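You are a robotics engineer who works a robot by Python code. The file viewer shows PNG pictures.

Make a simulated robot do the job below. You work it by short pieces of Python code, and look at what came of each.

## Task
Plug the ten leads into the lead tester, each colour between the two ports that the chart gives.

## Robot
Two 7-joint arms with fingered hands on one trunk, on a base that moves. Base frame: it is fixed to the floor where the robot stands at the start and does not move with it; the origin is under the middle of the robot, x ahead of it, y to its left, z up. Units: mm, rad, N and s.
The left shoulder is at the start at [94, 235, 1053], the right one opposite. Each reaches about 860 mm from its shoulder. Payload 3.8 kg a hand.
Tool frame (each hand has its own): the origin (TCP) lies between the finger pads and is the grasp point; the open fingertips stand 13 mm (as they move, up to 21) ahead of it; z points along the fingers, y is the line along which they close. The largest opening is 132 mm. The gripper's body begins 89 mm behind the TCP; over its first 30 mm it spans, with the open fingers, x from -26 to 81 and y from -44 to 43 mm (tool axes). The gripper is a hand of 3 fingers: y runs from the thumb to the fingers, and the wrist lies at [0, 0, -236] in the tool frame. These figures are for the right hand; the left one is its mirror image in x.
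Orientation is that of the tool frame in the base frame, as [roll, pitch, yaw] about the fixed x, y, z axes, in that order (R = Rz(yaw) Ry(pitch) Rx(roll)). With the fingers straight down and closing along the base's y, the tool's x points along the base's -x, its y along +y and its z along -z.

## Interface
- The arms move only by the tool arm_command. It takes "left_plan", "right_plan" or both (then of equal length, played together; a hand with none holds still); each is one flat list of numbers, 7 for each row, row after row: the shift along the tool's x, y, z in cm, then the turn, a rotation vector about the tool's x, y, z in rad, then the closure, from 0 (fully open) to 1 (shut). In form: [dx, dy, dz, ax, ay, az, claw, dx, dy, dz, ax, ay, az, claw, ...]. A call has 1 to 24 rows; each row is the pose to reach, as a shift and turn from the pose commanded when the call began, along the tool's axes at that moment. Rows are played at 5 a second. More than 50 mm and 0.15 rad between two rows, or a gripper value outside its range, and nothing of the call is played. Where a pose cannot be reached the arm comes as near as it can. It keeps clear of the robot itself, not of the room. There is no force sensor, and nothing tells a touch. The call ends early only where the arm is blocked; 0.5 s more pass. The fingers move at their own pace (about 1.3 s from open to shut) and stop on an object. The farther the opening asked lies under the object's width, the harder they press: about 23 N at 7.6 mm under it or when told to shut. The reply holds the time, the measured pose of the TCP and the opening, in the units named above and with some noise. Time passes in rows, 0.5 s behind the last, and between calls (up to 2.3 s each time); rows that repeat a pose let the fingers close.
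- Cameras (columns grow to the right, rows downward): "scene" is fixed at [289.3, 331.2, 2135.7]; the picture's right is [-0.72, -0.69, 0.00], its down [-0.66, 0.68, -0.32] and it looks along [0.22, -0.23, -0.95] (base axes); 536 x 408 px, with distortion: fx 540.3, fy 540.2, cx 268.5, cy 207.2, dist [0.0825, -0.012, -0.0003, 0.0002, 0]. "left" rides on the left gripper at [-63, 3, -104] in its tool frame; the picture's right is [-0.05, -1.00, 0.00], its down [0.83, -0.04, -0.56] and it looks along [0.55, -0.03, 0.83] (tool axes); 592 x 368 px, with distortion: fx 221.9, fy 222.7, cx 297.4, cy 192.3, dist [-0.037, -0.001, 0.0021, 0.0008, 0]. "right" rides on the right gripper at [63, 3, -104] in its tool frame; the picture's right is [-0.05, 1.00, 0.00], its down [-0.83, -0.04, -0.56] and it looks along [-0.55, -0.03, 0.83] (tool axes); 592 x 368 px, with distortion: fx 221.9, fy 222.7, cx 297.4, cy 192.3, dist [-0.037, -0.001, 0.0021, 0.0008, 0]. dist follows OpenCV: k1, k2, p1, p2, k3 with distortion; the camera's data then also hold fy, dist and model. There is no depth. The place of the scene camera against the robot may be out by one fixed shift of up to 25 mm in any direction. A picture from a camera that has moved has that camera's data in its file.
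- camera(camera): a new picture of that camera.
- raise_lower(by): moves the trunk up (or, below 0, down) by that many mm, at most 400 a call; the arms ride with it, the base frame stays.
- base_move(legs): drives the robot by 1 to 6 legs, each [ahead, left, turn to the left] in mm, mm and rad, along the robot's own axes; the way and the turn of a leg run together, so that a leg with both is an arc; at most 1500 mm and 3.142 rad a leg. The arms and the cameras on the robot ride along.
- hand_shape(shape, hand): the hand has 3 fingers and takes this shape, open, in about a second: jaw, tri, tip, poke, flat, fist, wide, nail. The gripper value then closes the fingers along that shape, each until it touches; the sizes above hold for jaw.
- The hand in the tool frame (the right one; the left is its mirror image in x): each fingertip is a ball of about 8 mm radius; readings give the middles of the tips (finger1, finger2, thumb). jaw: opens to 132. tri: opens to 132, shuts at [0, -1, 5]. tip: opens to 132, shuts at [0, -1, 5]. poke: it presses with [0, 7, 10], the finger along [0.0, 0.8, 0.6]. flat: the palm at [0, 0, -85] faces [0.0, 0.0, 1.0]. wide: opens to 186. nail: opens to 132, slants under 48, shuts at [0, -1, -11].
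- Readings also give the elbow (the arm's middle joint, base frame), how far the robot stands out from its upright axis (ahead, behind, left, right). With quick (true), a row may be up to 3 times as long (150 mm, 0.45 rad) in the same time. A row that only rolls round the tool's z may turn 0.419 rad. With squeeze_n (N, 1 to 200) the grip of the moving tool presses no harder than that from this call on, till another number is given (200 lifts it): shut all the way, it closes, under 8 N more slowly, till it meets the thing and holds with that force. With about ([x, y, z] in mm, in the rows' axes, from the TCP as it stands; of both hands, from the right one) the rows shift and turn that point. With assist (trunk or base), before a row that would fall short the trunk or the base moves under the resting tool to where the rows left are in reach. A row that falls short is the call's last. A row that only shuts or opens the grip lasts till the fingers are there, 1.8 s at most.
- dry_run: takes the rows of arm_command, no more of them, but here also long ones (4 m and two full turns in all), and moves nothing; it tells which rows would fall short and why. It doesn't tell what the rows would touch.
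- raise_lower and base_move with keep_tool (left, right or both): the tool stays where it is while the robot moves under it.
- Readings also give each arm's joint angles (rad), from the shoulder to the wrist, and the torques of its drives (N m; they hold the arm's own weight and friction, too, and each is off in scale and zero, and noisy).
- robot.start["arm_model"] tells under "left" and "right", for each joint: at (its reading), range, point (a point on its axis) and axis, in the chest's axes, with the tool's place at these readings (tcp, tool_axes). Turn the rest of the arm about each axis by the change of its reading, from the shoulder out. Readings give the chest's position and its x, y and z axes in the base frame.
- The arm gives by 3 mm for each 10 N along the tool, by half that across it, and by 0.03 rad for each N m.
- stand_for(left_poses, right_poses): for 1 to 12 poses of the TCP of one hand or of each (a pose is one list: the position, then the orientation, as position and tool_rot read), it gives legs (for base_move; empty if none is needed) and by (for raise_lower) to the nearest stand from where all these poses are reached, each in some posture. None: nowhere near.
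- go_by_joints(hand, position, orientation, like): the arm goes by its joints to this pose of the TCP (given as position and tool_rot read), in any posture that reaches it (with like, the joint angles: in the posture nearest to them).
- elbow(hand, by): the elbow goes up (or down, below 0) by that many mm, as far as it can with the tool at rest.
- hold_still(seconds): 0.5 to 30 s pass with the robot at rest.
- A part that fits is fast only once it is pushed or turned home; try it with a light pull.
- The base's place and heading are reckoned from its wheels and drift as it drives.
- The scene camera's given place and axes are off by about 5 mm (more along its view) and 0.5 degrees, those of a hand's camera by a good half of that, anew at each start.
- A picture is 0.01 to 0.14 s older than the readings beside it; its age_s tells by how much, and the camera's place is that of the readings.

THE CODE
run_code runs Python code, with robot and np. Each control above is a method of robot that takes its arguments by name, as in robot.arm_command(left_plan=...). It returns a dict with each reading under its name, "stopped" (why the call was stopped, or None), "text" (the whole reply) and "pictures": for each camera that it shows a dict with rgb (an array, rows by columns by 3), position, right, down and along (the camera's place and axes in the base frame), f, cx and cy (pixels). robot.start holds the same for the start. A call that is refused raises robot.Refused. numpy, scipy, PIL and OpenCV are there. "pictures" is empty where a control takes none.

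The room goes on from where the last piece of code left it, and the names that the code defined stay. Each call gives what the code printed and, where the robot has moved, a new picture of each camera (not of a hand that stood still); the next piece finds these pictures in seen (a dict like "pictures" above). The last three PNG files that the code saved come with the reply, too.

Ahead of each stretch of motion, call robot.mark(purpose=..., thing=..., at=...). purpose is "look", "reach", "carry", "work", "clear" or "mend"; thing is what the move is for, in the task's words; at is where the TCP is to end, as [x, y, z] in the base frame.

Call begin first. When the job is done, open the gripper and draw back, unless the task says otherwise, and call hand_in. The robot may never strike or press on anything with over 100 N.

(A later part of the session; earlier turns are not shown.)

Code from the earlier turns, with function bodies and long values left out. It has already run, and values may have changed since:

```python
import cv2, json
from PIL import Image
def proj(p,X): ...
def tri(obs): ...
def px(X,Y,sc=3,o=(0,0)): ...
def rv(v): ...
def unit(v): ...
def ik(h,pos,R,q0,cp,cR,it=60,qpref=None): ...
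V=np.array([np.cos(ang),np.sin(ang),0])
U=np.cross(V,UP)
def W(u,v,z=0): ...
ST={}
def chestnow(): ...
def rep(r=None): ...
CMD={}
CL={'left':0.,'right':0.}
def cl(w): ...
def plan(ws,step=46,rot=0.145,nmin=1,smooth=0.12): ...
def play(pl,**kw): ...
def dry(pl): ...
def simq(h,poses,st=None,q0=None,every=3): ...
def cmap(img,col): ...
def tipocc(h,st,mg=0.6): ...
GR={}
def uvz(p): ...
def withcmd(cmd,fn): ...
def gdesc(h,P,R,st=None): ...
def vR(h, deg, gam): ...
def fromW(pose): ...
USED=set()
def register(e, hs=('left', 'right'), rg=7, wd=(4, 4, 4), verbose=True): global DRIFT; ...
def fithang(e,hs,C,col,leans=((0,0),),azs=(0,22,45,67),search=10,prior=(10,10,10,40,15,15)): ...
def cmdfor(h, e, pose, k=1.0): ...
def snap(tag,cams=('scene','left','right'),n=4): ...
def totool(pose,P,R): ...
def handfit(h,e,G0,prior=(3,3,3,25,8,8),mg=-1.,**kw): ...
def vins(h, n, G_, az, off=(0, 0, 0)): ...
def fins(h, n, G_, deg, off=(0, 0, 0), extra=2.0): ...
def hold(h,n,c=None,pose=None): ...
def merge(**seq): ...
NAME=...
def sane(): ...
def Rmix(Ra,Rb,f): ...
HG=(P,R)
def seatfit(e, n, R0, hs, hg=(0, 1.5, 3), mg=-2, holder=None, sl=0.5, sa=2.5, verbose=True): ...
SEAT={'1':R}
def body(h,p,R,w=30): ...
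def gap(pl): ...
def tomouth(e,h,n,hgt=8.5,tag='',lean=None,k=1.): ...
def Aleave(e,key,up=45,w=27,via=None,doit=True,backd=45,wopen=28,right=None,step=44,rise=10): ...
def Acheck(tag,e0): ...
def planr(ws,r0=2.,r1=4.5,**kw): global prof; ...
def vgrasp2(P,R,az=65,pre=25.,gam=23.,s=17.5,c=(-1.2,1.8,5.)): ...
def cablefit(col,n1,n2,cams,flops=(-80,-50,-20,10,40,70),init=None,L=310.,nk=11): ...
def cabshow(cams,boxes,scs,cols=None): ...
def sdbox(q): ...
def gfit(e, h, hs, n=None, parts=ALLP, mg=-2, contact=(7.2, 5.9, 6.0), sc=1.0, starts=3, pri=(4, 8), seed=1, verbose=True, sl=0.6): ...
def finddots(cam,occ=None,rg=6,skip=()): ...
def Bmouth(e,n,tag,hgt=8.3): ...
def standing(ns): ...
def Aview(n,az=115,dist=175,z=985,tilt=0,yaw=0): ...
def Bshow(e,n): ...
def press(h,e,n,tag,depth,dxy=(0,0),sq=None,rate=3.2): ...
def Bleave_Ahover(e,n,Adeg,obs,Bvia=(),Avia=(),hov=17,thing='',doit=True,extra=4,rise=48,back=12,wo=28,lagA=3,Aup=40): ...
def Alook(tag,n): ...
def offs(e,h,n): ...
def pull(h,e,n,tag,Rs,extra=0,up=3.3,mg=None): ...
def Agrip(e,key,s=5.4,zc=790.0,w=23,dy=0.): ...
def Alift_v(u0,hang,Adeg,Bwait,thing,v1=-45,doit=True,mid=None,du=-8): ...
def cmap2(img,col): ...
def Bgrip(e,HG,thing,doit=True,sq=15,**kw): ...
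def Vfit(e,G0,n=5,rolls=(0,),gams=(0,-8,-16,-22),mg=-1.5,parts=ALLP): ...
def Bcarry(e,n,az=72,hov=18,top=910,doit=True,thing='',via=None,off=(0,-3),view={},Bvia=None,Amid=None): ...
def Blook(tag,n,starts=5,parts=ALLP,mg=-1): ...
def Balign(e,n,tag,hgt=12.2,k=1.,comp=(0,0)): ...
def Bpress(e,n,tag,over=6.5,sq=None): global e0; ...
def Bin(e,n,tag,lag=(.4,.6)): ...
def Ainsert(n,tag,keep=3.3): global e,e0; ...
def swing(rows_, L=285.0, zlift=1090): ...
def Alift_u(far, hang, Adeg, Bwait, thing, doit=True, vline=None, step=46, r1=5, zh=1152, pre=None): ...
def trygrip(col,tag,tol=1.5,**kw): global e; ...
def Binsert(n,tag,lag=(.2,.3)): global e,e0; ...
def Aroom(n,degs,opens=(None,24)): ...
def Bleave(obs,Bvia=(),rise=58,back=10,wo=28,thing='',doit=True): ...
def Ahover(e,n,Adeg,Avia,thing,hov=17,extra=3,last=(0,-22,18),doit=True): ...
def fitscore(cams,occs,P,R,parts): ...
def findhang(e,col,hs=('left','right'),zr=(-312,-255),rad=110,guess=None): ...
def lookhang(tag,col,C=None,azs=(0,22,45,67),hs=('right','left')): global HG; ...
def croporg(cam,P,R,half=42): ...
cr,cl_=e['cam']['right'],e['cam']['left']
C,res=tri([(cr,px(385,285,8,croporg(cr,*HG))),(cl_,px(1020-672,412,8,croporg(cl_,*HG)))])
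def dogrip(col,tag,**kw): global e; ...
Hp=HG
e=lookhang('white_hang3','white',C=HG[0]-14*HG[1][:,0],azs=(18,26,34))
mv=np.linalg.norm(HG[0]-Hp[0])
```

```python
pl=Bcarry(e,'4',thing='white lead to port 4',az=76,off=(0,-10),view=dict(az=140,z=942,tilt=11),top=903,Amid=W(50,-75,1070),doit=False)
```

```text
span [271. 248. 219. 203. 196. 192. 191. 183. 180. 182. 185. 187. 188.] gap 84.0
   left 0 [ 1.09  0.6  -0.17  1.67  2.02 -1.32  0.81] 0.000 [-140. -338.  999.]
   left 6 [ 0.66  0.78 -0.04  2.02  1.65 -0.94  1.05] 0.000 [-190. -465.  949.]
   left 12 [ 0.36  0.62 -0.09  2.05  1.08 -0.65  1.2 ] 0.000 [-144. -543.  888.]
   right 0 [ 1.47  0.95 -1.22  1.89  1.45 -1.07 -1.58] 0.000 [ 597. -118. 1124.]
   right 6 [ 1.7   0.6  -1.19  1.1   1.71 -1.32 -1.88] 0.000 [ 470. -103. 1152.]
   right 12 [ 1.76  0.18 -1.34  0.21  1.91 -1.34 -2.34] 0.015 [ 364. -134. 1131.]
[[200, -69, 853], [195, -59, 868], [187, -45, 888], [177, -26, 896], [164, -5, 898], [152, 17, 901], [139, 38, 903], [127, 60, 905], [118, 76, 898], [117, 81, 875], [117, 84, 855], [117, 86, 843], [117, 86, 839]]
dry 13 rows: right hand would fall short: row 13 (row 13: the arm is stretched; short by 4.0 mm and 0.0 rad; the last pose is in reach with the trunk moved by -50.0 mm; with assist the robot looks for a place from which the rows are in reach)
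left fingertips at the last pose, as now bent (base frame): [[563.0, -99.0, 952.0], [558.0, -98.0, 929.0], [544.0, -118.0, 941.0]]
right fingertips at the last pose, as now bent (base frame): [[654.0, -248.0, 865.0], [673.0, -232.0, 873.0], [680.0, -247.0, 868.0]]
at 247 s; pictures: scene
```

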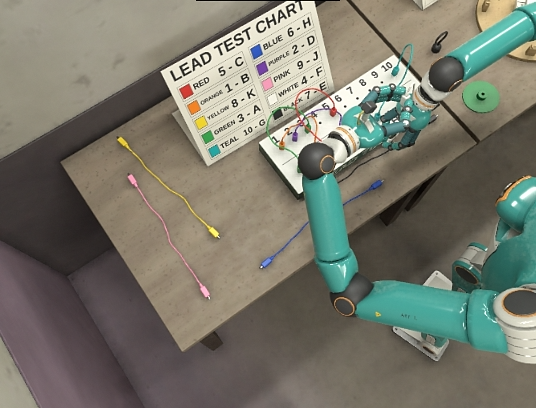

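```python
Gn=GR['right']; c0=Gn[0]-18*Gn[1][:,0]; R2_=rv([0,np.radians(-6),0])@Gn[1]; Gs=(c0+18*R2_[:,0],R2_)
q0=simq('right',pl['right'][:7],every=100)
for az in (35,45,55,65):
    for Gx in (Gn,Gs):
        p,R=fromW(vins('right','4',Gx,az,(0,0,-5))); q,er,Pj=ik('right',p,R,q0,*chestnow())
        p,R=vins('right','4',Gx,az); o=[]
        for w in (None,26):
            st=dict(ST)
            if w: st['right_fingertips']=[[12,w/2+8,5],[-12,w/2+8,5],[0,-w/2-9,4]]
            S=[(p+R@c,r) for c,r in tipocc('right',st,0)]
            o.append([round(min(np.linalg.norm(c-c2)-r-r2 for c,r in S for c2,r2 in standing([k])[:5]),1) for k in '35'])
        print(az,q.round(2),round(er,3),np.array(o).tolist())
```

```text
right 0 [ 1.47  0.95 -1.22  1.89  1.45 -1.07 -1.58] 0.000 [ 597. -118. 1124.]
   right 6 [ 1.7   0.6  -1.19  1.1   1.71 -1.32 -1.88] 0.000 [ 470. -103. 1152.]
35 [ 1.65  0.44 -1.32  0.89  1.52 -1.1  -1.17] 0.0 [[8.0, 5.5], [-0.6, 4.3]]
35 [ 1.69  0.32 -1.3   0.63  1.61 -1.22 -1.31] 0.0 [[6.3, 7.2], [-3.5, 5.5]]
45 [ 1.64  0.42 -1.28  0.81  1.59 -1.13 -1.43] 0.0 [[8.6, 9.9], [1.8, 10.5]]
45 [ 1.7   0.27 -1.28  0.5   1.65 -1.25 -1.57] 0.0 [[6.3, 11.4], [0.7, 11.7]]
55 [ 1.65  0.37 -1.25  0.69  1.64 -1.18 -1.7 ] 0.0 [[10.0, 14.3], [3.7, 16.5]]
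55 [ 1.74  0.15 -1.29  0.21  1.74 -1.3  -1.91] 0.004 [[7.4, 15.8], [2.9, 17.7]]
65 [ 1.66  0.3  -1.22  0.51  1.7  -1.24 -1.99] 0.0 [[11.2, 18.6], [6.7, 22.3]]
65 [ 1.76  0.07 -1.28  0.03  1.77 -1.36 -2.19] 0.041 [[9.4, 20.1], [5.9, 23.4]]
at 247 s; pictures: none, as the robot has not moved
```

```python
pl=Bcarry(e,'4',thing='white lead to port 4',az=40,off=(0,-10),view=dict(az=140,z=936,tilt=10),top=903,Amid=W(50,-75,1070))
e=Blook('white_B_hover','4'); e0=e
```

```text
span [271. 249. 221. 203. 195. 191. 188. 178. 172. 176. 182. 185. 186.] gap 87.0
   left 0 [ 1.09  0.6  -0.17  1.67  2.02 -1.32  0.81] 0.000 [-140. -338.  999.]
   left 6 [ 0.65  0.77 -0.03  2.02  1.65 -0.93  1.04] 0.000 [-189. -468.  946.]
   left 12 [ 0.35  0.6  -0.09  2.03  1.11 -0.62  1.15] 0.000 [-139. -547.  884.]
   right 0 [ 1.47  0.95 -1.22  1.9   1.44 -1.06 -1.55] 0.000 [ 598. -118. 1123.]
   right 6 [ 1.66  0.7  -1.2   1.38  1.52 -1.23 -1.23] 0.000 [ 503. -101. 1151.]
   right 12 [ 1.65  0.45 -1.24  0.89  1.52 -1.17 -1.28] 0.000 [ 428. -113. 1122.]
[[200, -70, 853], [195, -60, 867], [188, -47, 885], [179, -31, 895], [168, -10, 898], [156, 10, 900], [144, 30, 902], [132, 50, 904], [121, 70, 904], [117, 80, 883], [117, 84, 858], [117, 85, 844], [117, 86, 839]]
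dry 13 rows: every row is in reach
left rows 13 err [ 2.   1.  -1.6] [-4. -1. -1.]
right rows 13 err [-0.3  1.8  2. ] [ 0.  1. -1.]
left uvz [ -3.1 -53.2 934.4] w 11.3 q [ 0.35  0.61 -0.1   2.02  1.12 -0.61  1.15] elb [-139. -545.  884.]
right uvz [115.5  89.2 873.7] w 5.6 q [ 1.66  0.45 -1.25  0.89  1.53 -1.17 -1.27] elb [ 428. -113. 1123.]
base uv [ 290. -535.] hd 15.1 chest [31.4, -296.7, 1155.8] out [679.0, 280.0, 491.0, 319.0]
drift [-2.81 -6.09 -2.42]
  left ['7', '8', '9', 'E', 'F', 'H', 'J', 'K'] corr [ 0.1  0.   0.3 -1.5 -1.3 -0.6] res [0.1 0.1 0.1 0.1 0.1 0.1 0.1 0. ]
  right ['4', '6'] corr [-0.1 -0.1 -0.7 -0.2  0.   0.4] res [0.1 0. ]
[[12.8, 13.4, 6.2], [-12.3, 2.9, 3.3], [-0.2, -10.3, 3.1]]
port 4 face u,v,z [-0.8 -0.9 19.1] tip [-0.8 -0.9  9.3] lean 0.1
gfit ('right', 'left') gam 14.3 side -10.6 | f1 [-16.9  -1.9 -13.7] f2 [-23.8  13.3   8. ] th [-18.6  -2.9  13.5] | tip [11.  -2.5 31.6] sd [6.8 7.3 6.6] score [0.63, 0.62, 0.62, 0.6, 0.5] spread [0.  0.6 0.2 0.5 1.4]
port 4 face u,v,z [-1.5 -0.3 18.8] tip [-1.5  0.2  9. ] lean 2.9
at 251 s; pictures: scene, right, left, a.png
```

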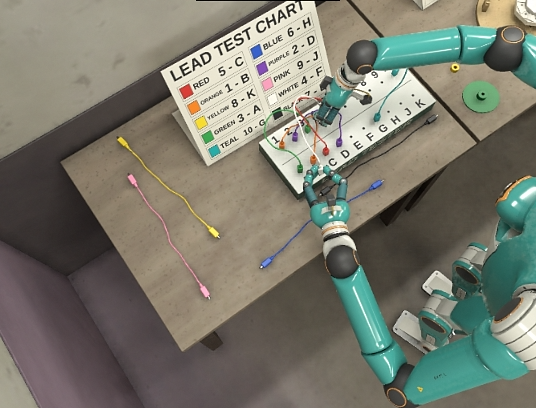

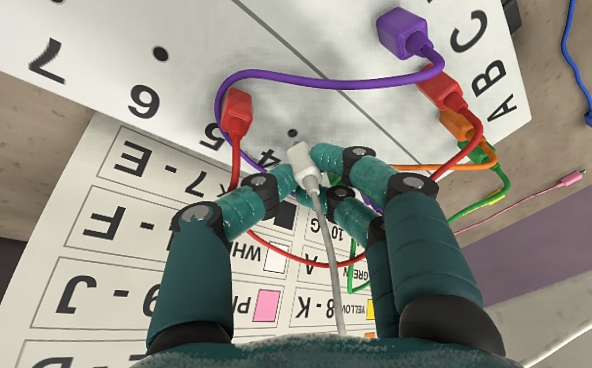

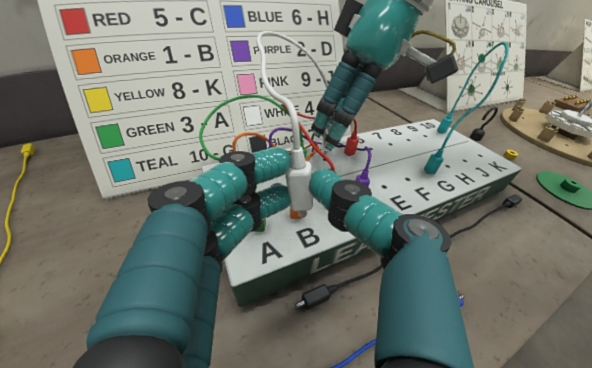

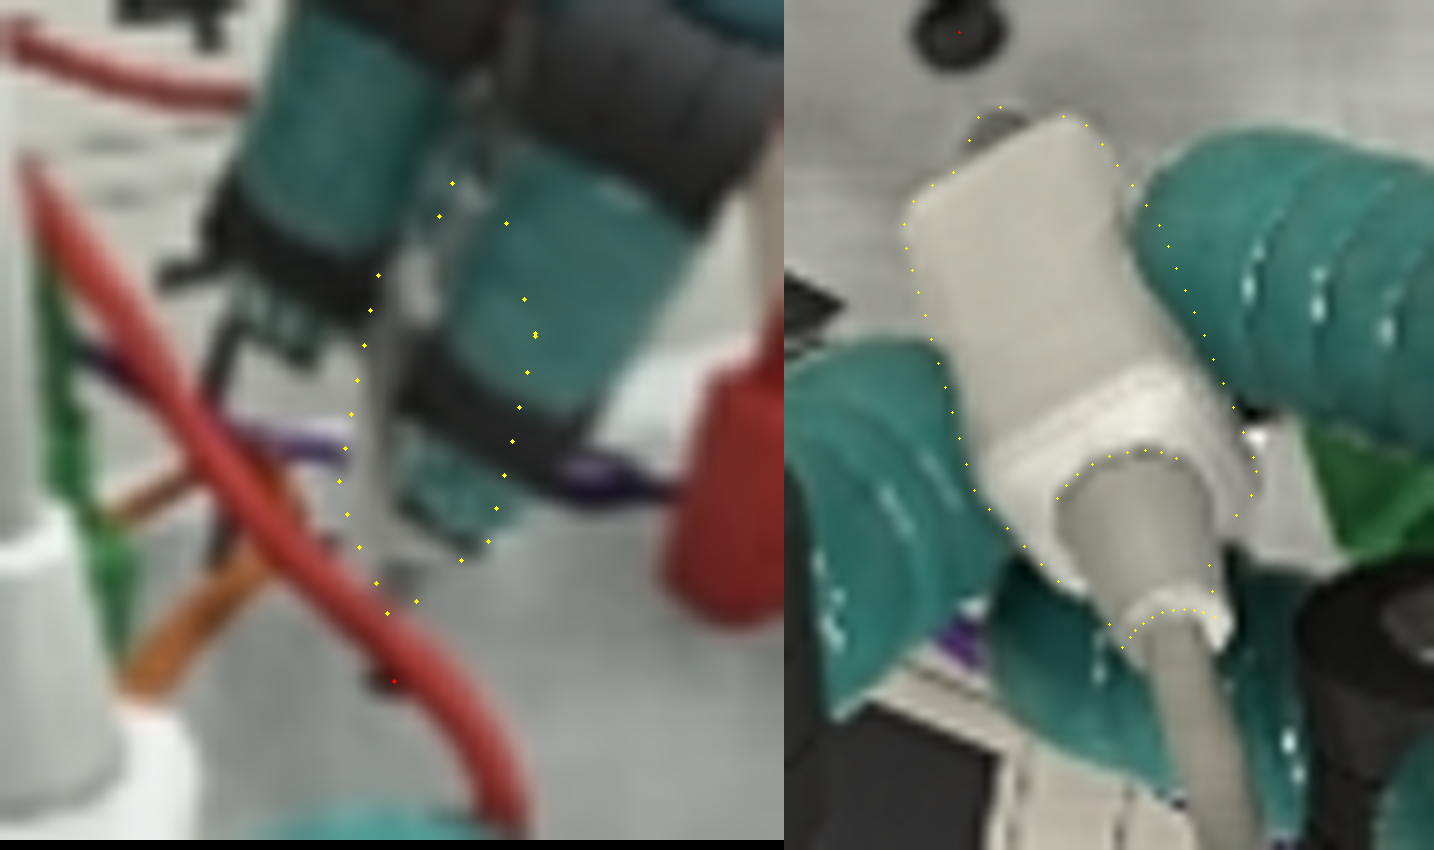

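```python
import inspect
robot.mark(purpose='carry',thing='white lead, plug for port 4',at=[float(x) for x in CMD['right'][0]-[0,0,7]])
e=Balign(e,'4','white_B_al')
```

```text
right rows 2 err [0.4 0.9 1.1] [ 2. -0. -2.]
drift [-2.65 -5.86 -2.04]
  left ['7', '8', '9', 'E', 'F', 'H', 'J', 'K'] corr [-0.2  0.2  0.2 -0.7 -0.9 -1.1] res [0.  0.1 0.1 0.  0.1 0.1 0.  0.1]
  right ['4', '6'] corr [ 0.2 -0.1 -0.  -0.5  0.   1.3] res [0.1 0.1]
[[12.8, 13.4, 6.2], [-12.3, 2.9, 3.3], [-0.2, -10.3, 3.1]]
port 4 face u,v,z [ 0.6  0.9 13.2] tip [0.6 0.9 3.4] lean 0.1
gfit ('right', 'left') gam 14.2 side -10.9 | f1 [-17.4  -2.4 -13.6] f2 [-24.2  13.1   7.9] th [-19.   -3.1  13.5] | tip [10.7 -2.5 32.1] sd [6.7 7.  6.6] score [0.65, 0.65, 0.63] spread [0.  0.1 0.4]
port 4 face u,v,z [ 0.3  1.1 12.7] tip [0.3 1.1 2.9] lean 0.2
at 251 s; pictures: scene, right, a.png
```

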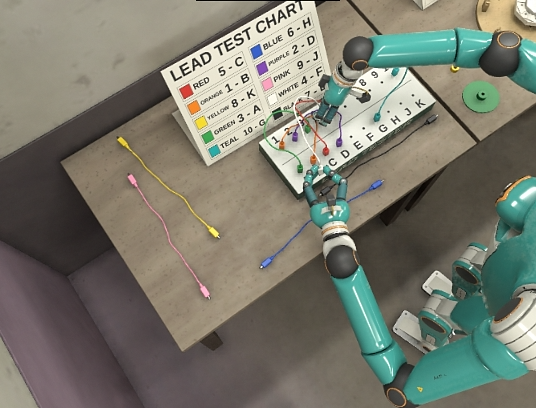

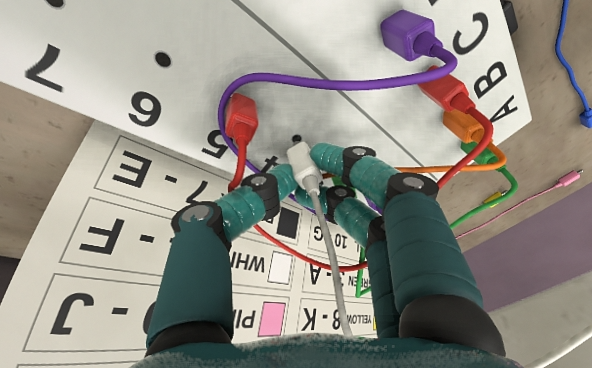

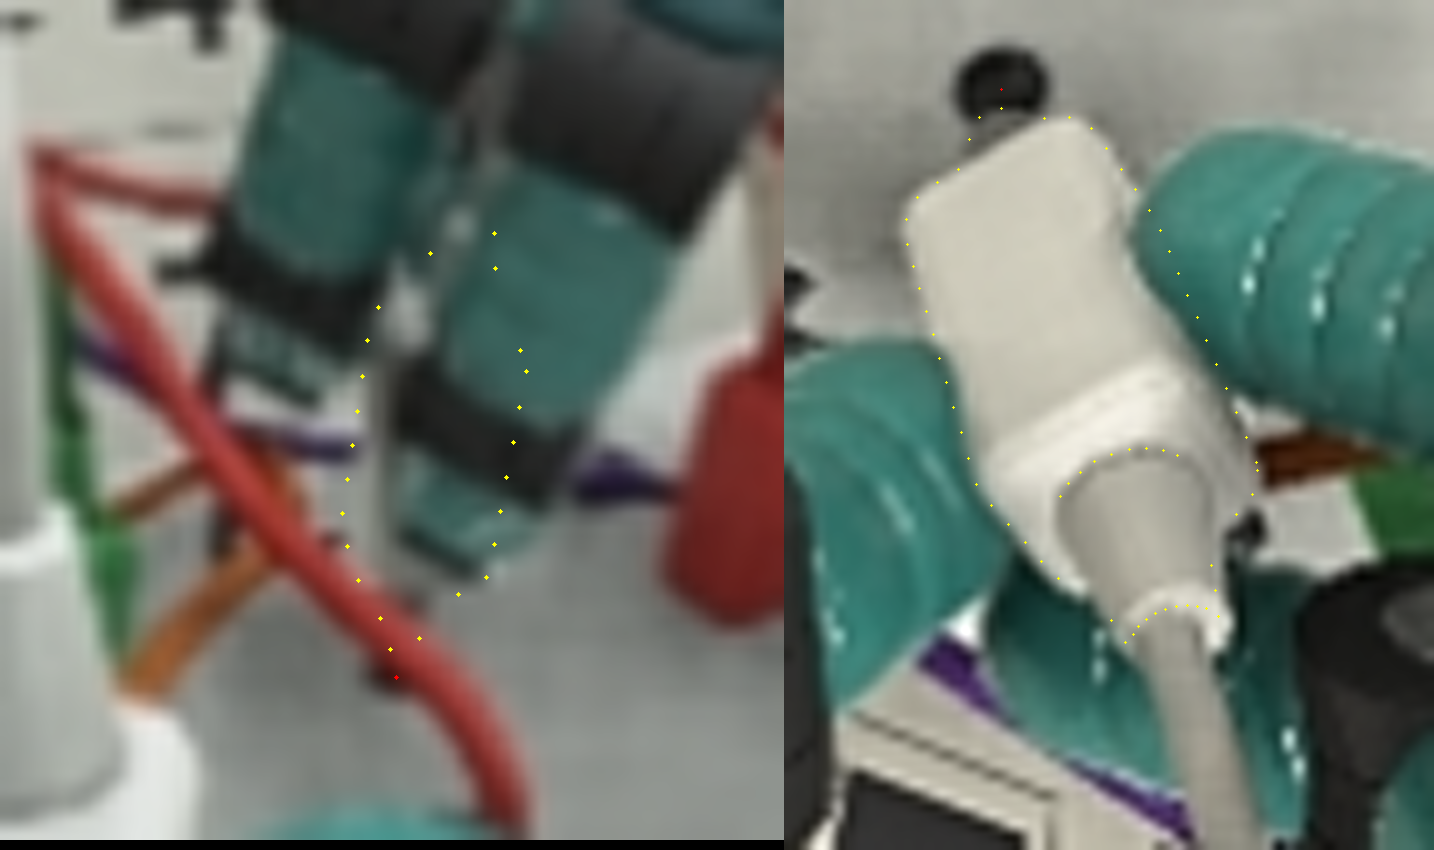

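```python
robot.mark(purpose='work',thing='white plug into port 4',at=[float(x) for x in CMD['right'][0]-[0,0,12]])
print(Binsert('4','white_B',lag=(.1,.1)))
```

```text
right rows 2 err [-1.6  0.3  0.9] [ 2. -0. -2.]
force [1.3 1.1 0.3]
port 4 face u,v,z [ 0.5 -0.4  6.6] tip [ 0.5 -0.4 -3.2] lean 0.3
gfit ('right', 'left') gam 12.7 side -10.7 | f1 [-16.7  -2.2 -13.2] f2 [-24.9  12.9   8.7] th [-19.5  -2.7  12.8] | tip [10.2 -2.  31.5] sd [6.3 7.1 5.9] score [0.66, 0.65, 0.62] spread [0.  0.1 1.4]
port 4 face u,v,z [ 0.2 -0.6  7.5] tip [ 0.  -0.4 -2.3] lean 1.7
right rows 5 err [1.  0.6 6.4] [ 5. -3. -2.]
white_B_press cmd z 844.6 z 852.1 force [ 1.  -0.6  7.7] [[11.6, 14.7, 6.1], [-12.4, 1.6, 2.2], [-0.3, -7.8, 2.0]]
port 4 face u,v,z [-0.7  0.2 -1. ] tip [ -1.    0.4 -10.8] lean 1.9
seat 4 ('right', 'left') height 0.9 +-0.7 others [np.float64(0.8), np.float64(1.8), np.float64(6.0)] play [-0.2 -0.4] lean [-1.3 -3.8] roll -3.1 score 0.67
right rows 3 err [ 0.8  0.5 -1.4] [-1.  1. -1.]
white_B_pull cmd z 855.6 z 853.8 force [-0.4  0.5 -4.7] w 3.8
port 4 face u,v,z [ 0.6 -0.6  2.6] tip [ 0.8  0.  -7.2] lean 3.9
seat 4 ('right', 'left') height 1.3 +-0.6 others [np.float64(1.3)] play [ 0.1 -0.4] lean [ 0.5 -4.3] roll -0.5 score 0.73
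None
at 255 s; pictures: scene, right, a.png
```

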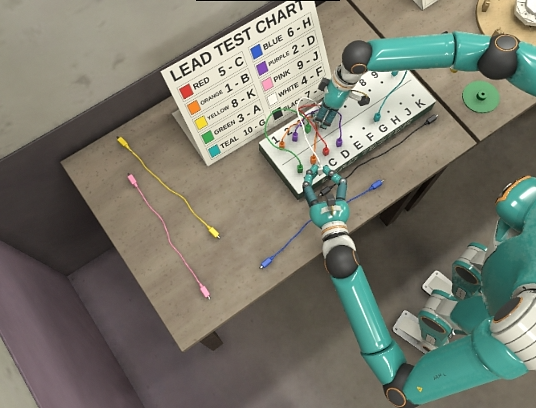

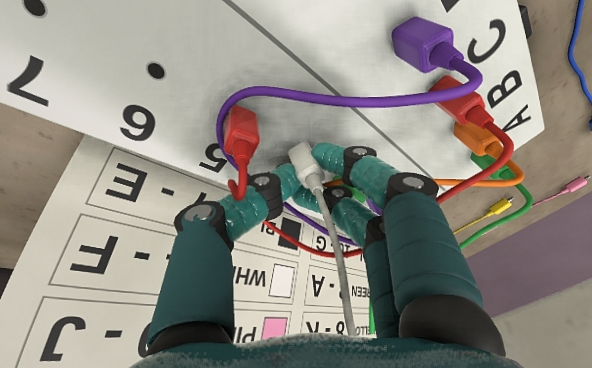

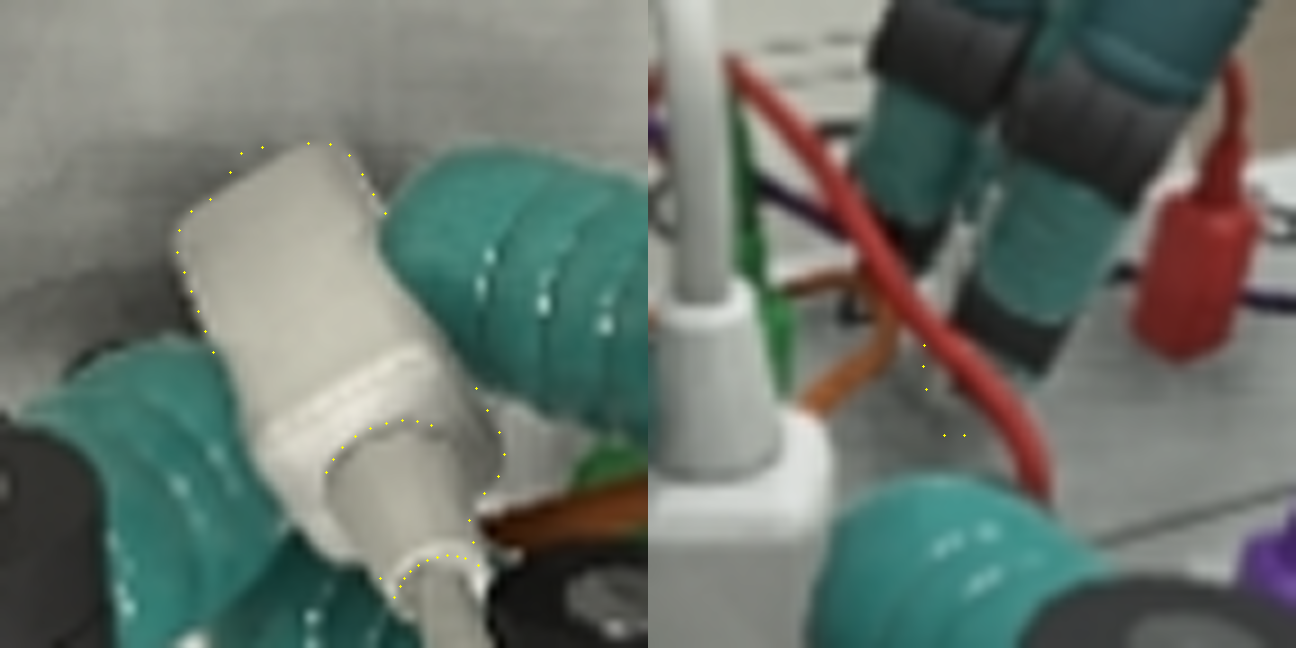

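```python
Rs=SEAT['4']
e=press('right',e,'4','white_B_press2',12.5,(0,0),rate=4.2)
P,R,im=seatfit(e,'4',Rs,('right','left'),hg=(0,1,2),mg=-1); Image.fromarray(im).save('a.png')
```

```text
right rows 3 err [ 1.4 -0.   7.7] [ 9. -3. -4.]
white_B_press2 cmd z 843.1 z 851.2 force [1.8 0.9 6.7] [[12.4, 13.7, 5.6], [-12.4, 1.6, 2.2], [-0.3, -7.8, 2.0]]
port 4 face u,v,z [-0.1  0.7  0. ] tip [-0.   1.3 -9.8] lean 4.0
seat 4 ('right', 'left') height 0.2 +-0.5 others [np.float64(0.3), np.float64(0.3)] play [ 0.  -0.2] lean [-1.6 -0.9] roll 0.8 score 0.72
at 256 s; pictures: scene, a.png
```

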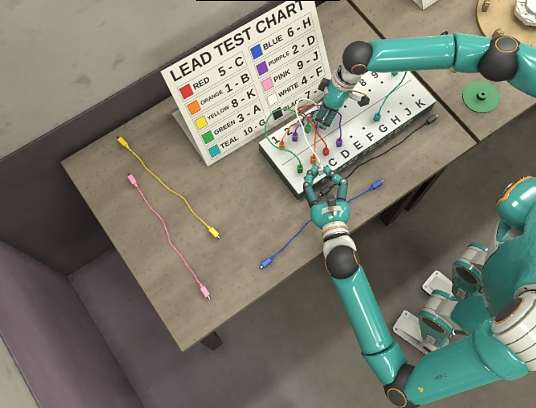

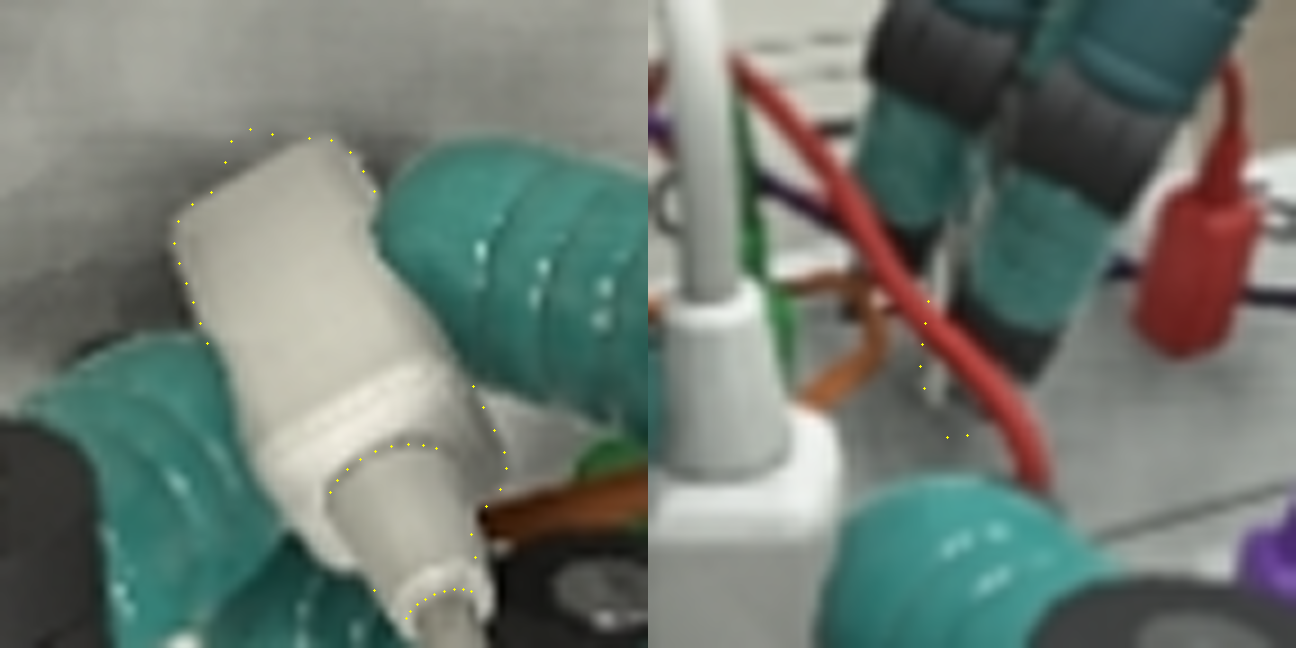

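```python
USED.add('4'); SEAT['4']=R
e=snap('white_B_done'); register(e,verbose=False)
GR['left'],im=handfit('left',e,GR['left'],mg=-2,prior=(2,2,2,6,4,4),spread=(1,1,1,3,2,2),n=6); print(gdesc('left',*GR['left'],e['st']),GR['left'][0].round(1))
Aroom('F',(5,0,-5,-10,-15,-20))
Image.fromarray(e['left']['rgb']).resize((1776,1104),Image.LANCZOS).save('a.png')
Image.fromarray(e['scene']['rgb'][40:240,230:460]).resize((1150,1000),Image.LANCZOS).save('b.png')
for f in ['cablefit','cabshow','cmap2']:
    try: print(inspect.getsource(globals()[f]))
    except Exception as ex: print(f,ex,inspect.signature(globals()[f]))
```

```text
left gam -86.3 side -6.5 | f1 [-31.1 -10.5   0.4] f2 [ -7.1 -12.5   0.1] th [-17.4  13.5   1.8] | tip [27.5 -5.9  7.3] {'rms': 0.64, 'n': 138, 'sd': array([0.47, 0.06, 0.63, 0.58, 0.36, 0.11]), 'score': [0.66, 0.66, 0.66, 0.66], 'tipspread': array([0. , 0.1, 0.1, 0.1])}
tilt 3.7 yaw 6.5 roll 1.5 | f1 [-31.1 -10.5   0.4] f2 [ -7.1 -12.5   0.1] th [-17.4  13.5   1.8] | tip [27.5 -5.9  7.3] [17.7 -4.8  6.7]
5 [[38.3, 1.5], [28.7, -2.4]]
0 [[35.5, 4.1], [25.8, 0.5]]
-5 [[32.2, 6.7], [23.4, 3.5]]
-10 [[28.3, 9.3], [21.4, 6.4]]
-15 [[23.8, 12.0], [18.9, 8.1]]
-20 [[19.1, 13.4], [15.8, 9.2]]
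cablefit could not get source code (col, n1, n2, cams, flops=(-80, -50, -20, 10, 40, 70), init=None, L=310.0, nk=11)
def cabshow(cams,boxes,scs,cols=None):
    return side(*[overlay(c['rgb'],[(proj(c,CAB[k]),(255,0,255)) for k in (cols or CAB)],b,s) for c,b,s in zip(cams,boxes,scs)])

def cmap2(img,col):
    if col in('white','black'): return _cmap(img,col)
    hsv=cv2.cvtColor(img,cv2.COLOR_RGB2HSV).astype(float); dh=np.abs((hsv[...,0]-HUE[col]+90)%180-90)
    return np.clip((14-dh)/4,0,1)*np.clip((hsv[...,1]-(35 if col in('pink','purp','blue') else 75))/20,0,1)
at 256 s; pictures: a.png, b.png
```

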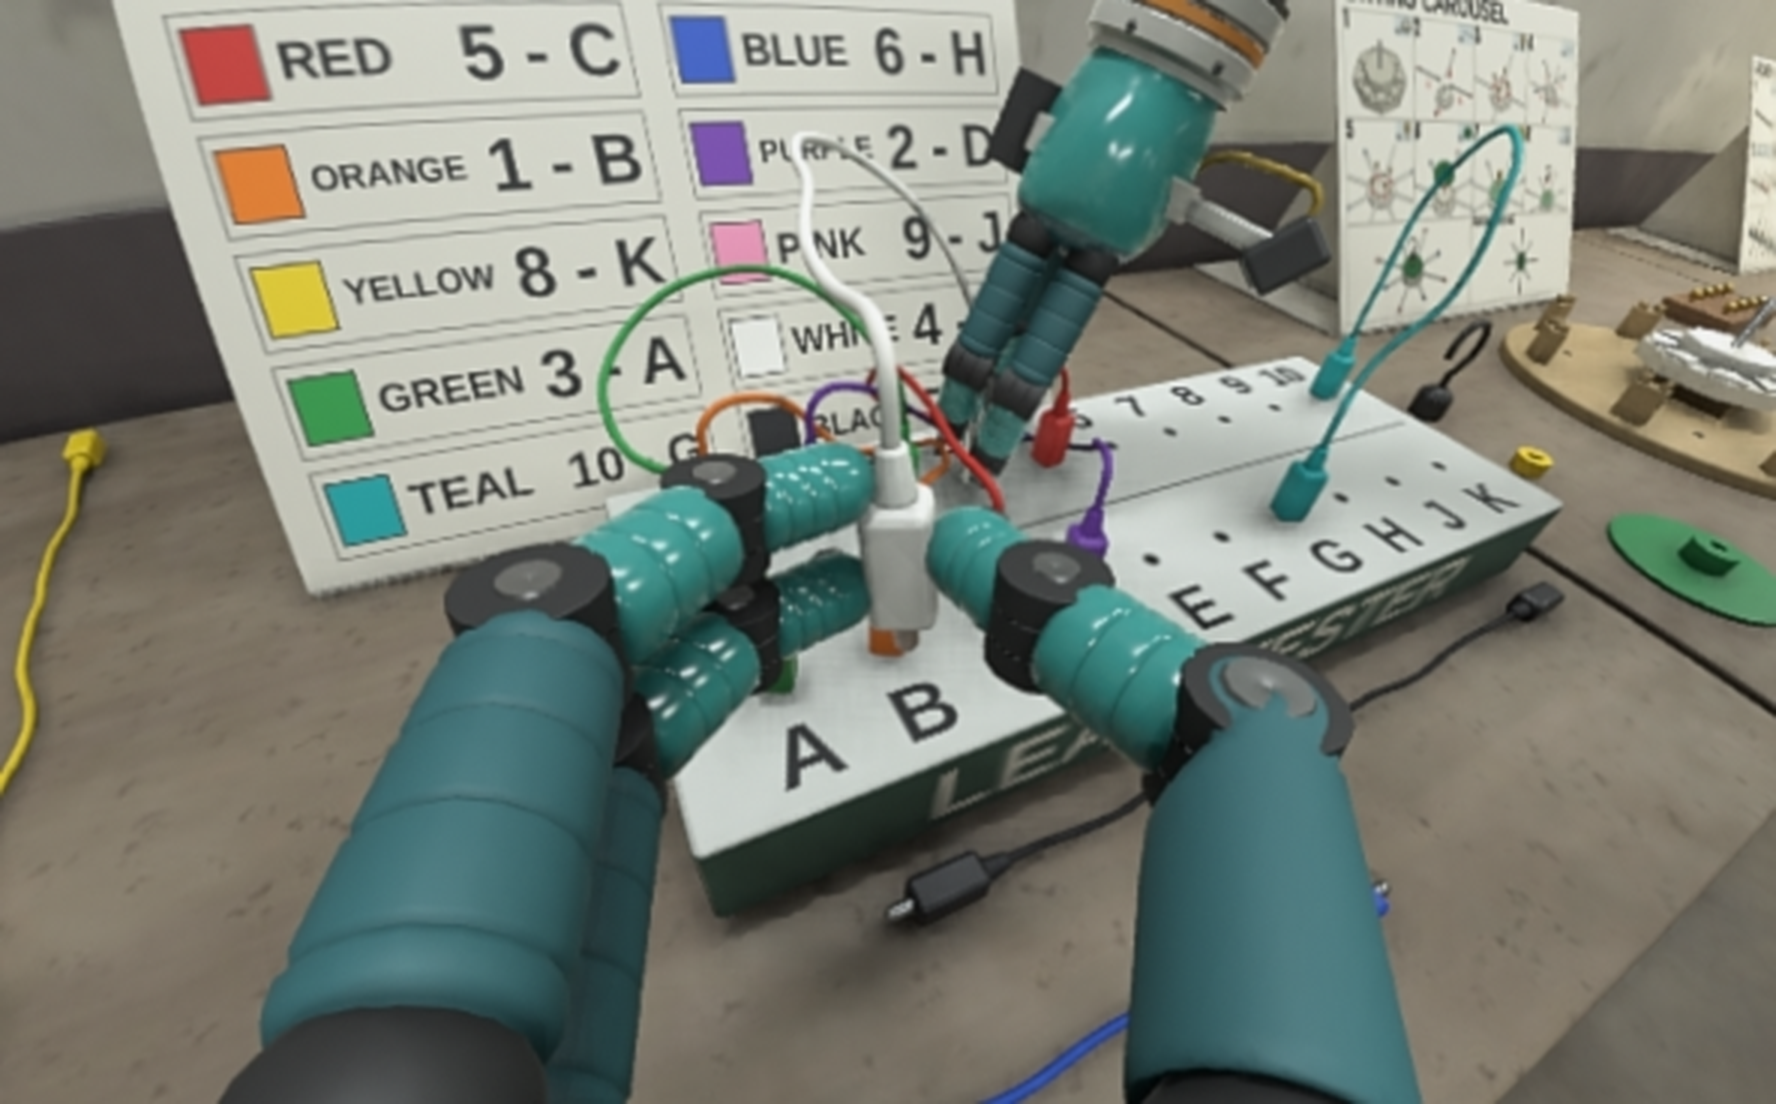

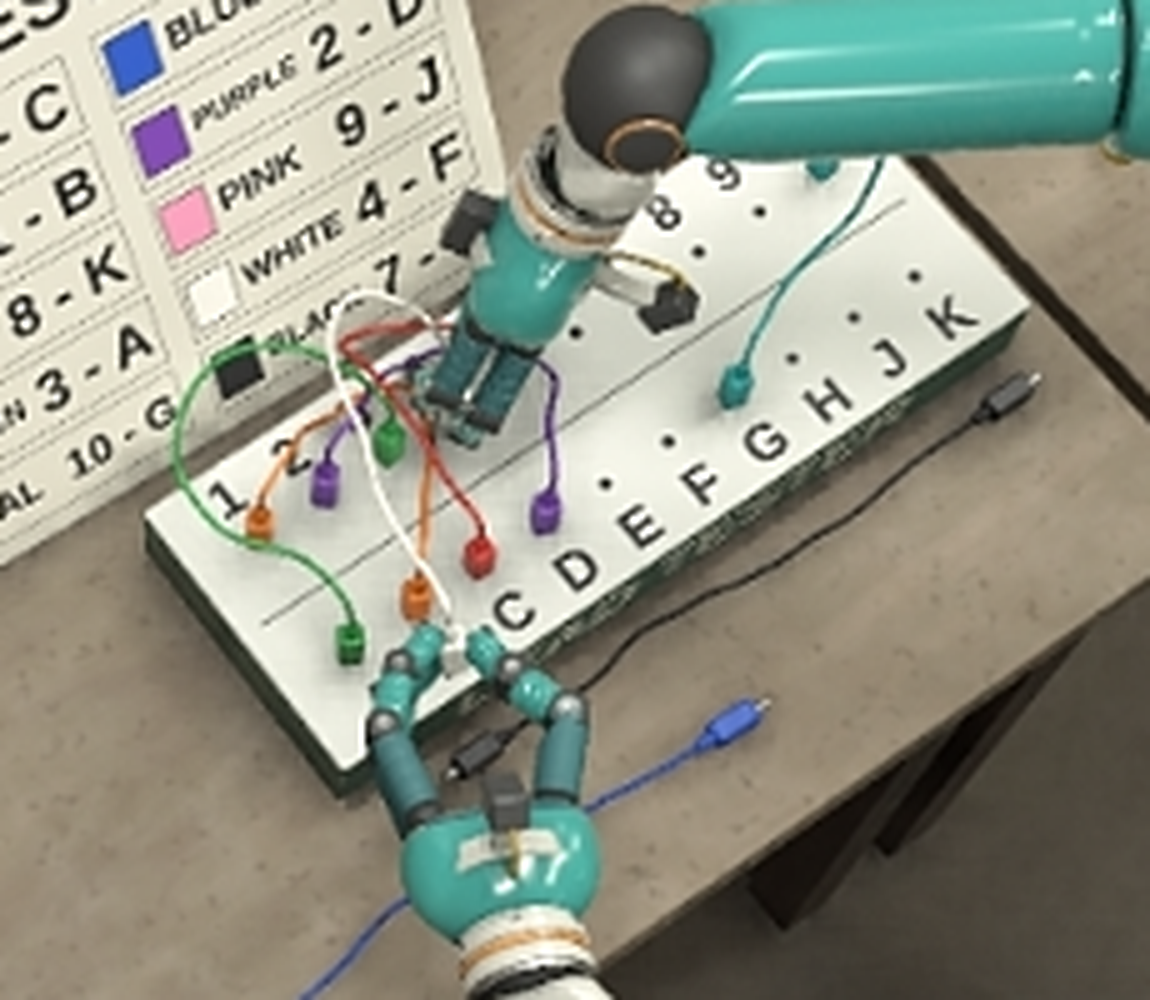

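```python
def Bleave_Ahover(e,n,Adeg,obs,Bvia=(),Avia=(),hov=17,thing='',doit=True,extra=4,rise=48,back=12,wo=28,lagA=3,Aup=40,dz=-2.5,last=(0,0)):
    p,Rc=CMD['right']; p=p+[0,0,dz]; first=[(p,Rc,1.),(p,Rc,cl(wo))]; xh=unit(Rc[:,0]*[1,1,0])
    Ah=cmdfor('left',e,fins('left',n,GR['left'],Adeg,(0,0,hov),extra),k=0); pa,Ra=CMD['left']
    CLs=CL['right']; CL['right']=cl(wo)
    wb=[(p+xh*back+[0,0,rise],Rc,cl(wo))]+[(q,Rmix(Rc,obs[1],(i+1)/(len(Bvia)+1)),cl(32)) for i,q in enumerate(Bvia)]+[(obs[0],obs[1],cl(36))]
    rb=withcmd({'right':(p,Rc)},lambda:plan({'right':wb},step=38,smooth=.09))['right']; CL['right']=CLs
    wa=[(q,Rmix(Ra,Ah[1],(i+1)/(len(Avia)+1))) for i,q in enumerate(Avia)]+[(Ah[0]+last[0]*U+last[1]*V+[0,0,Aup],Ah[1]),Ah]
    ra=plan({'left':wa},step=38,smooth=.1)['left']
    pl=merge(right=first+rb,left=hold('left',2+lagA)+ra)
    print('gap',gap(pl)); simq('left',pl['left'],every=6); simq('right',pl['right'],every=6)
    print('A',[uvz(x[0]).round().astype(int).tolist() for x in ra]); print('B',[uvz(x[0]).round().astype(int).tolist() for x in rb])
    if dry(pl) and doit:
        robot.mark(purpose='carry',thing=thing,at=[float(x) for x in Ah[0]])
        play(pl,squeeze_n=15); rep()
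    return pl
pl=Bleave_Ahover(e,'F',-12,(W(342,-80,918),vR('right',58,30)),Bvia=[W(180,25,950),W(260,-62,948)],Avia=[W(110,-62,928)],rise=58,back=10,wo=24,lagA=5,Aup=22,dz=8.5,last=(-4,-18),extra=3,thing='white lead, plug for port F',doit=False)
```

```text
gap [120. 120. 117. 114. 115. 118. 125. 131. 122. 108. 100. 100.  93.  80.  84.  87.]
   left 0 [ 0.36  0.61 -0.1   2.02  1.12 -0.62  1.15] 0.000 [-140. -547.  886.]
   left 6 [ 0.36  0.61 -0.1   2.02  1.12 -0.62  1.15] 0.000 [-140. -547.  886.]
   left 12 [ 0.28 -0.04 -0.34  2.    0.15 -0.59  1.29] 0.000 [  68. -537.  829.]
   left 15 [ 0.31 -0.17 -0.34  1.76  0.03 -0.41  1.27] 0.000 [ 106. -518.  836.]
   right 0 [ 1.64  0.38 -1.22  0.73  1.56 -1.19 -1.38] 0.000 [ 410. -122. 1111.]
   right 6 [ 1.65  0.81 -1.2   1.53  1.5  -1.24 -1.05] 0.000 [ 538. -105. 1159.]
   right 12 [ 1.36  1.42 -1.18  2.33  1.22 -0.96 -0.97] 0.000 [ 725. -191. 1176.]
   right 15 [ 1.34  1.45 -1.18  2.35  1.21 -0.94 -0.98] 0.000 [ 731. -196. 1178.]
A [[7, -56, 935], [34, -57, 933], [70, -60, 931], [105, -60, 927], [135, -48, 916], [164, -32, 902], [190, -14, 886], [196, -2, 871], [197, 3, 866]]
B [[119, 89, 861], [123, 85, 887], [134, 73, 915], [156, 50, 932], [178, 27, 946], [202, 1, 949], [227, -26, 949], [252, -52, 948], [282, -67, 940], [315, -74, 928], [335, -79, 920], [342, -80, 918]]
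dry 16 rows: every row is in reach
at 256 s; pictures: scene
```

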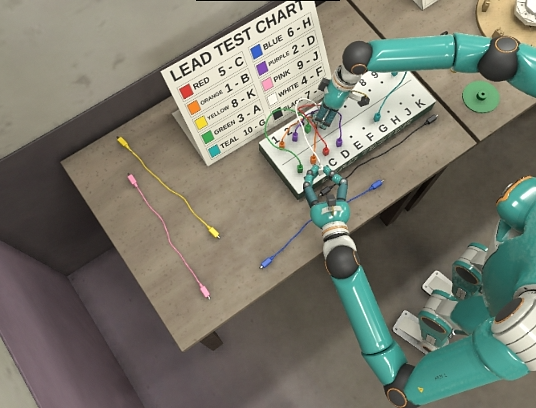

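```python
pl=Bleave_Ahover(e,'F',-12,(W(342,-80,918),vR('right',58,30)),Bvia=[W(180,25,950),W(260,-62,948)],Avia=[W(110,-62,928)],rise=58,back=10,wo=24,lagA=5,Aup=22,dz=8.5,last=(-4,-18),extra=3,thing='white lead, plug for port F')
e=Alook('white_A_hover','F'); e0=e
```

```text
gap [120. 120. 117. 114. 115. 118. 125. 131. 122. 108. 100. 100.  93.  80.  84.  87.]
   left 0 [ 0.36  0.61 -0.1   2.02  1.12 -0.62  1.15] 0.000 [-140. -547.  886.]
   left 6 [ 0.36  0.61 -0.1   2.02  1.12 -0.62  1.15] 0.000 [-140. -547.  886.]
   left 12 [ 0.28 -0.04 -0.34  2.    0.15 -0.59  1.29] 0.000 [  68. -537.  829.]
   left 15 [ 0.31 -0.17 -0.34  1.76  0.03 -0.41  1.27] 0.000 [ 106. -518.  836.]
   right 0 [ 1.64  0.38 -1.22  0.73  1.56 -1.19 -1.38] 0.000 [ 410. -122. 1111.]
   right 6 [ 1.65  0.81 -1.2   1.53  1.5  -1.24 -1.05] 0.000 [ 538. -105. 1159.]
   right 12 [ 1.36  1.42 -1.18  2.33  1.22 -0.96 -0.97] 0.000 [ 725. -191. 1176.]
   right 15 [ 1.34  1.45 -1.18  2.35  1.21 -0.94 -0.98] 0.000 [ 731. -196. 1178.]
A [[7, -56, 935], [34, -57, 933], [70, -60, 931], [105, -60, 927], [135, -48, 916], [164, -32, 902], [190, -14, 886], [196, -2, 871], [197, 3, 866]]
B [[119, 89, 861], [123, 85, 887], [134, 73, 915], [156, 50, 932], [178, 27, 946], [202, 1, 949], [227, -26, 949], [252, -52, 948], [282, -67, 940], [315, -74, 928], [335, -79, 920], [342, -80, 918]]
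dry 16 rows: every row is in reach
right rows 16 err [ 0.7 -0.9 -1.2] [-3. -2. -2.]
left rows 16 err [ 0.7 -0.4 -1.1] [0. 1. 0.]
left uvz [197.5   3.5 864.8] w 11.1 q [ 0.33 -0.13 -0.37  1.77 -0.04 -0.41  1.38] elb [  94. -515.  834.]
right uvz [342.8 -79.2 916.8] w 36.1 q [ 1.35  1.46 -1.2   2.35  1.21 -0.93 -0.98] elb [ 732. -197. 1181.]
base uv [ 290. -535.] hd 15.1 chest [30.7, -296.5, 1155.1] out [565.0, 280.0, 309.0, 583.0]
drift [-2.63 -5.87 -1.54]
  left ['7', '8', '9', 'F', 'H', 'J', 'K'] corr [ 0.1  0.1  0.3 -0.7 -1.3 -0.7] res [0.  0.1 0.2 0.  0.  0.  0. ]
  right ['6', '9', 'F', 'H', 'J', 'K'] corr [-0.1 -0.1  0.4  0.2 -0.1  1.6] res [0.1 0.1 0.  0.1 0.  0.1]
left gam -86.3 side -7.7 | f1 [-31.9 -10.1   0.7] f2 [ -8.3 -11.5   1.4] th [-17.7  13.6   1.7] | tip [28.  -6.4  7.5] {'rms': 0.58, 'n': 134, 'sd': array([0.58, 0.08, 0.72, 0.63, 0.43, 0.11]), 'score': [0.65, 0.65, 0.65, 0.65], 'tipspread': array([0. , 0. , 0. , 0.1])}
port F face u,v,z [ 0.8  1.2 15.1] tip [0.9 0.7 5.4] lean 3.2
{'rms': 0.62, 'n': 181, 'sd': array([0.14, 0.05, 0.17, 0.5 , 0.21, 0.1 ]), 'score': [0.67, 0.66, 0.66, 0.63], 'tipspread': array([0. , 0.1, 0. , 0.6])}
port F face u,v,z [ 1.   2.2 14.1] tip [1.  1.5 4.4] lean 4.2
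tilt 2.6 yaw 7.7 roll 3.6 | f1 [-32.8  -9.9   2.5] f2 [ -9.2 -11.4   2.8] th [-18.6  13.8   2.9] | tip [28.9 -6.5  8.5]
at 260 s; pictures: scene, right, left, a.png
```

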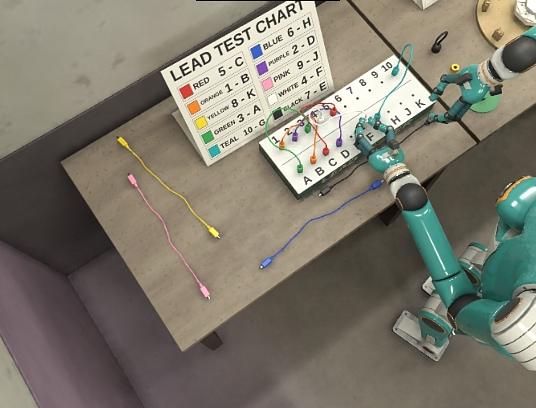

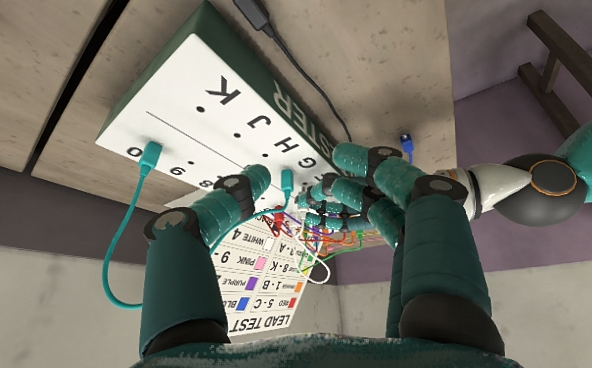

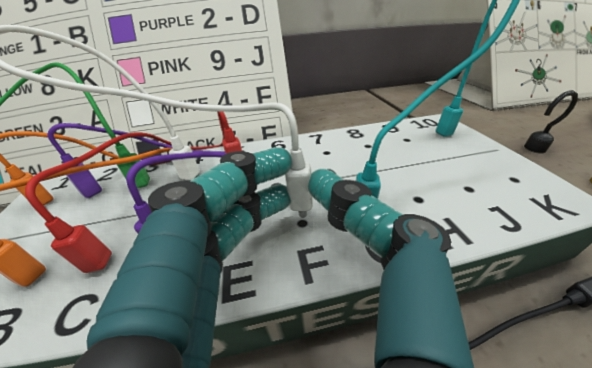

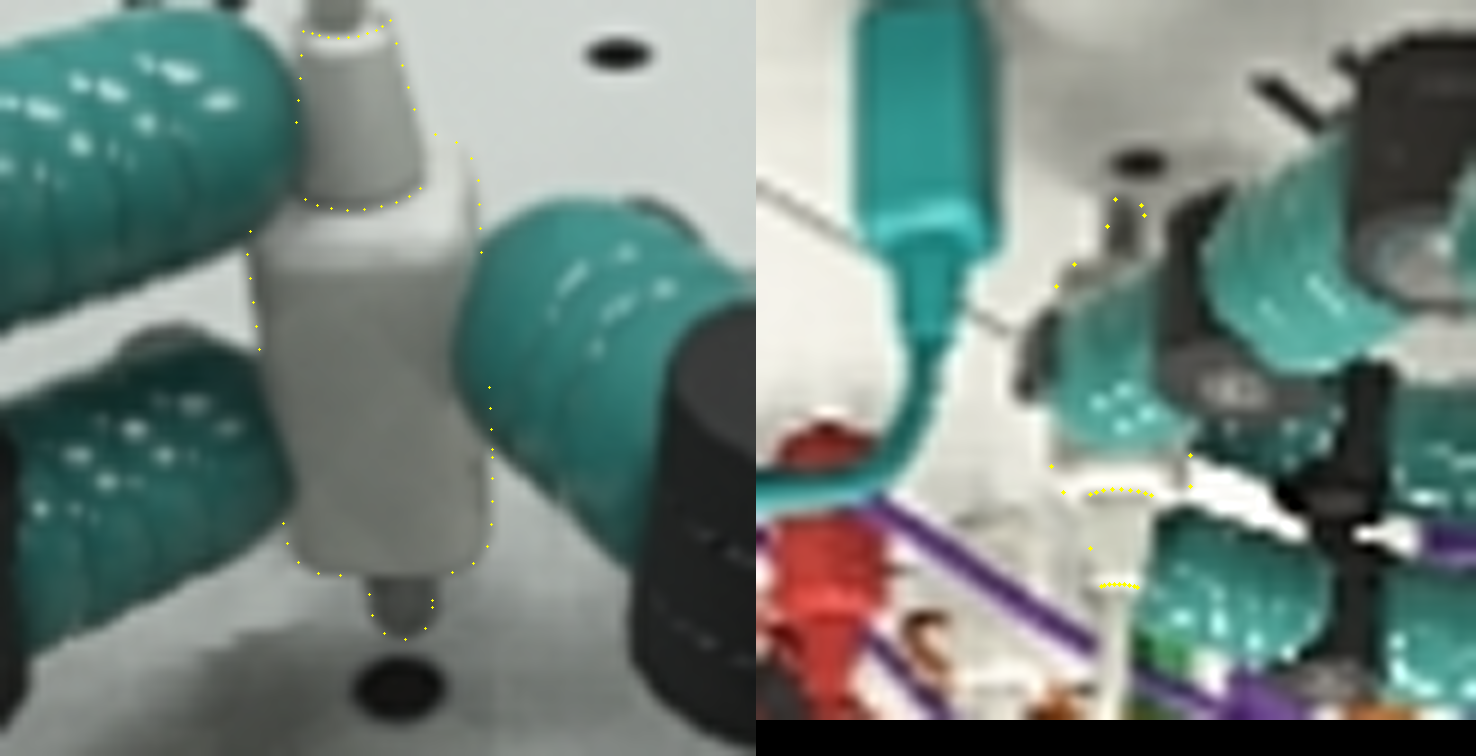

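```python
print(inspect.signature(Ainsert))
robot.mark(purpose='work',thing='white plug into port F',at=[float(x) for x in CMD['left'][0]-[0,0,14]])
print(Ainsert('F','white_A'))
```

```text
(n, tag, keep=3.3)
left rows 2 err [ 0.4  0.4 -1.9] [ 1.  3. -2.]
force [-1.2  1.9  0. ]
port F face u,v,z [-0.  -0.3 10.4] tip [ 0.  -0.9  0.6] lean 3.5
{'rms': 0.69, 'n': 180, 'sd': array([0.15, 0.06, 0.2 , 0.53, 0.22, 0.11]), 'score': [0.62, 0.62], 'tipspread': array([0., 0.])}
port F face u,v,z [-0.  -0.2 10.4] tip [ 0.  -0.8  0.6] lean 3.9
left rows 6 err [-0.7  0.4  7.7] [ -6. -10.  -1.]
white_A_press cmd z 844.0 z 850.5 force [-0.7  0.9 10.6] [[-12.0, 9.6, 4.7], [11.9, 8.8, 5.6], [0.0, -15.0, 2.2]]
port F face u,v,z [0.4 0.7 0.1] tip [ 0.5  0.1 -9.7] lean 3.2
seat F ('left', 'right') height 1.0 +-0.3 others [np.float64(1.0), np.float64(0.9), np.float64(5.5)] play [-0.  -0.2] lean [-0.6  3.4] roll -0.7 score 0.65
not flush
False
at 263 s; pictures: scene, left, b.png, a.png
```

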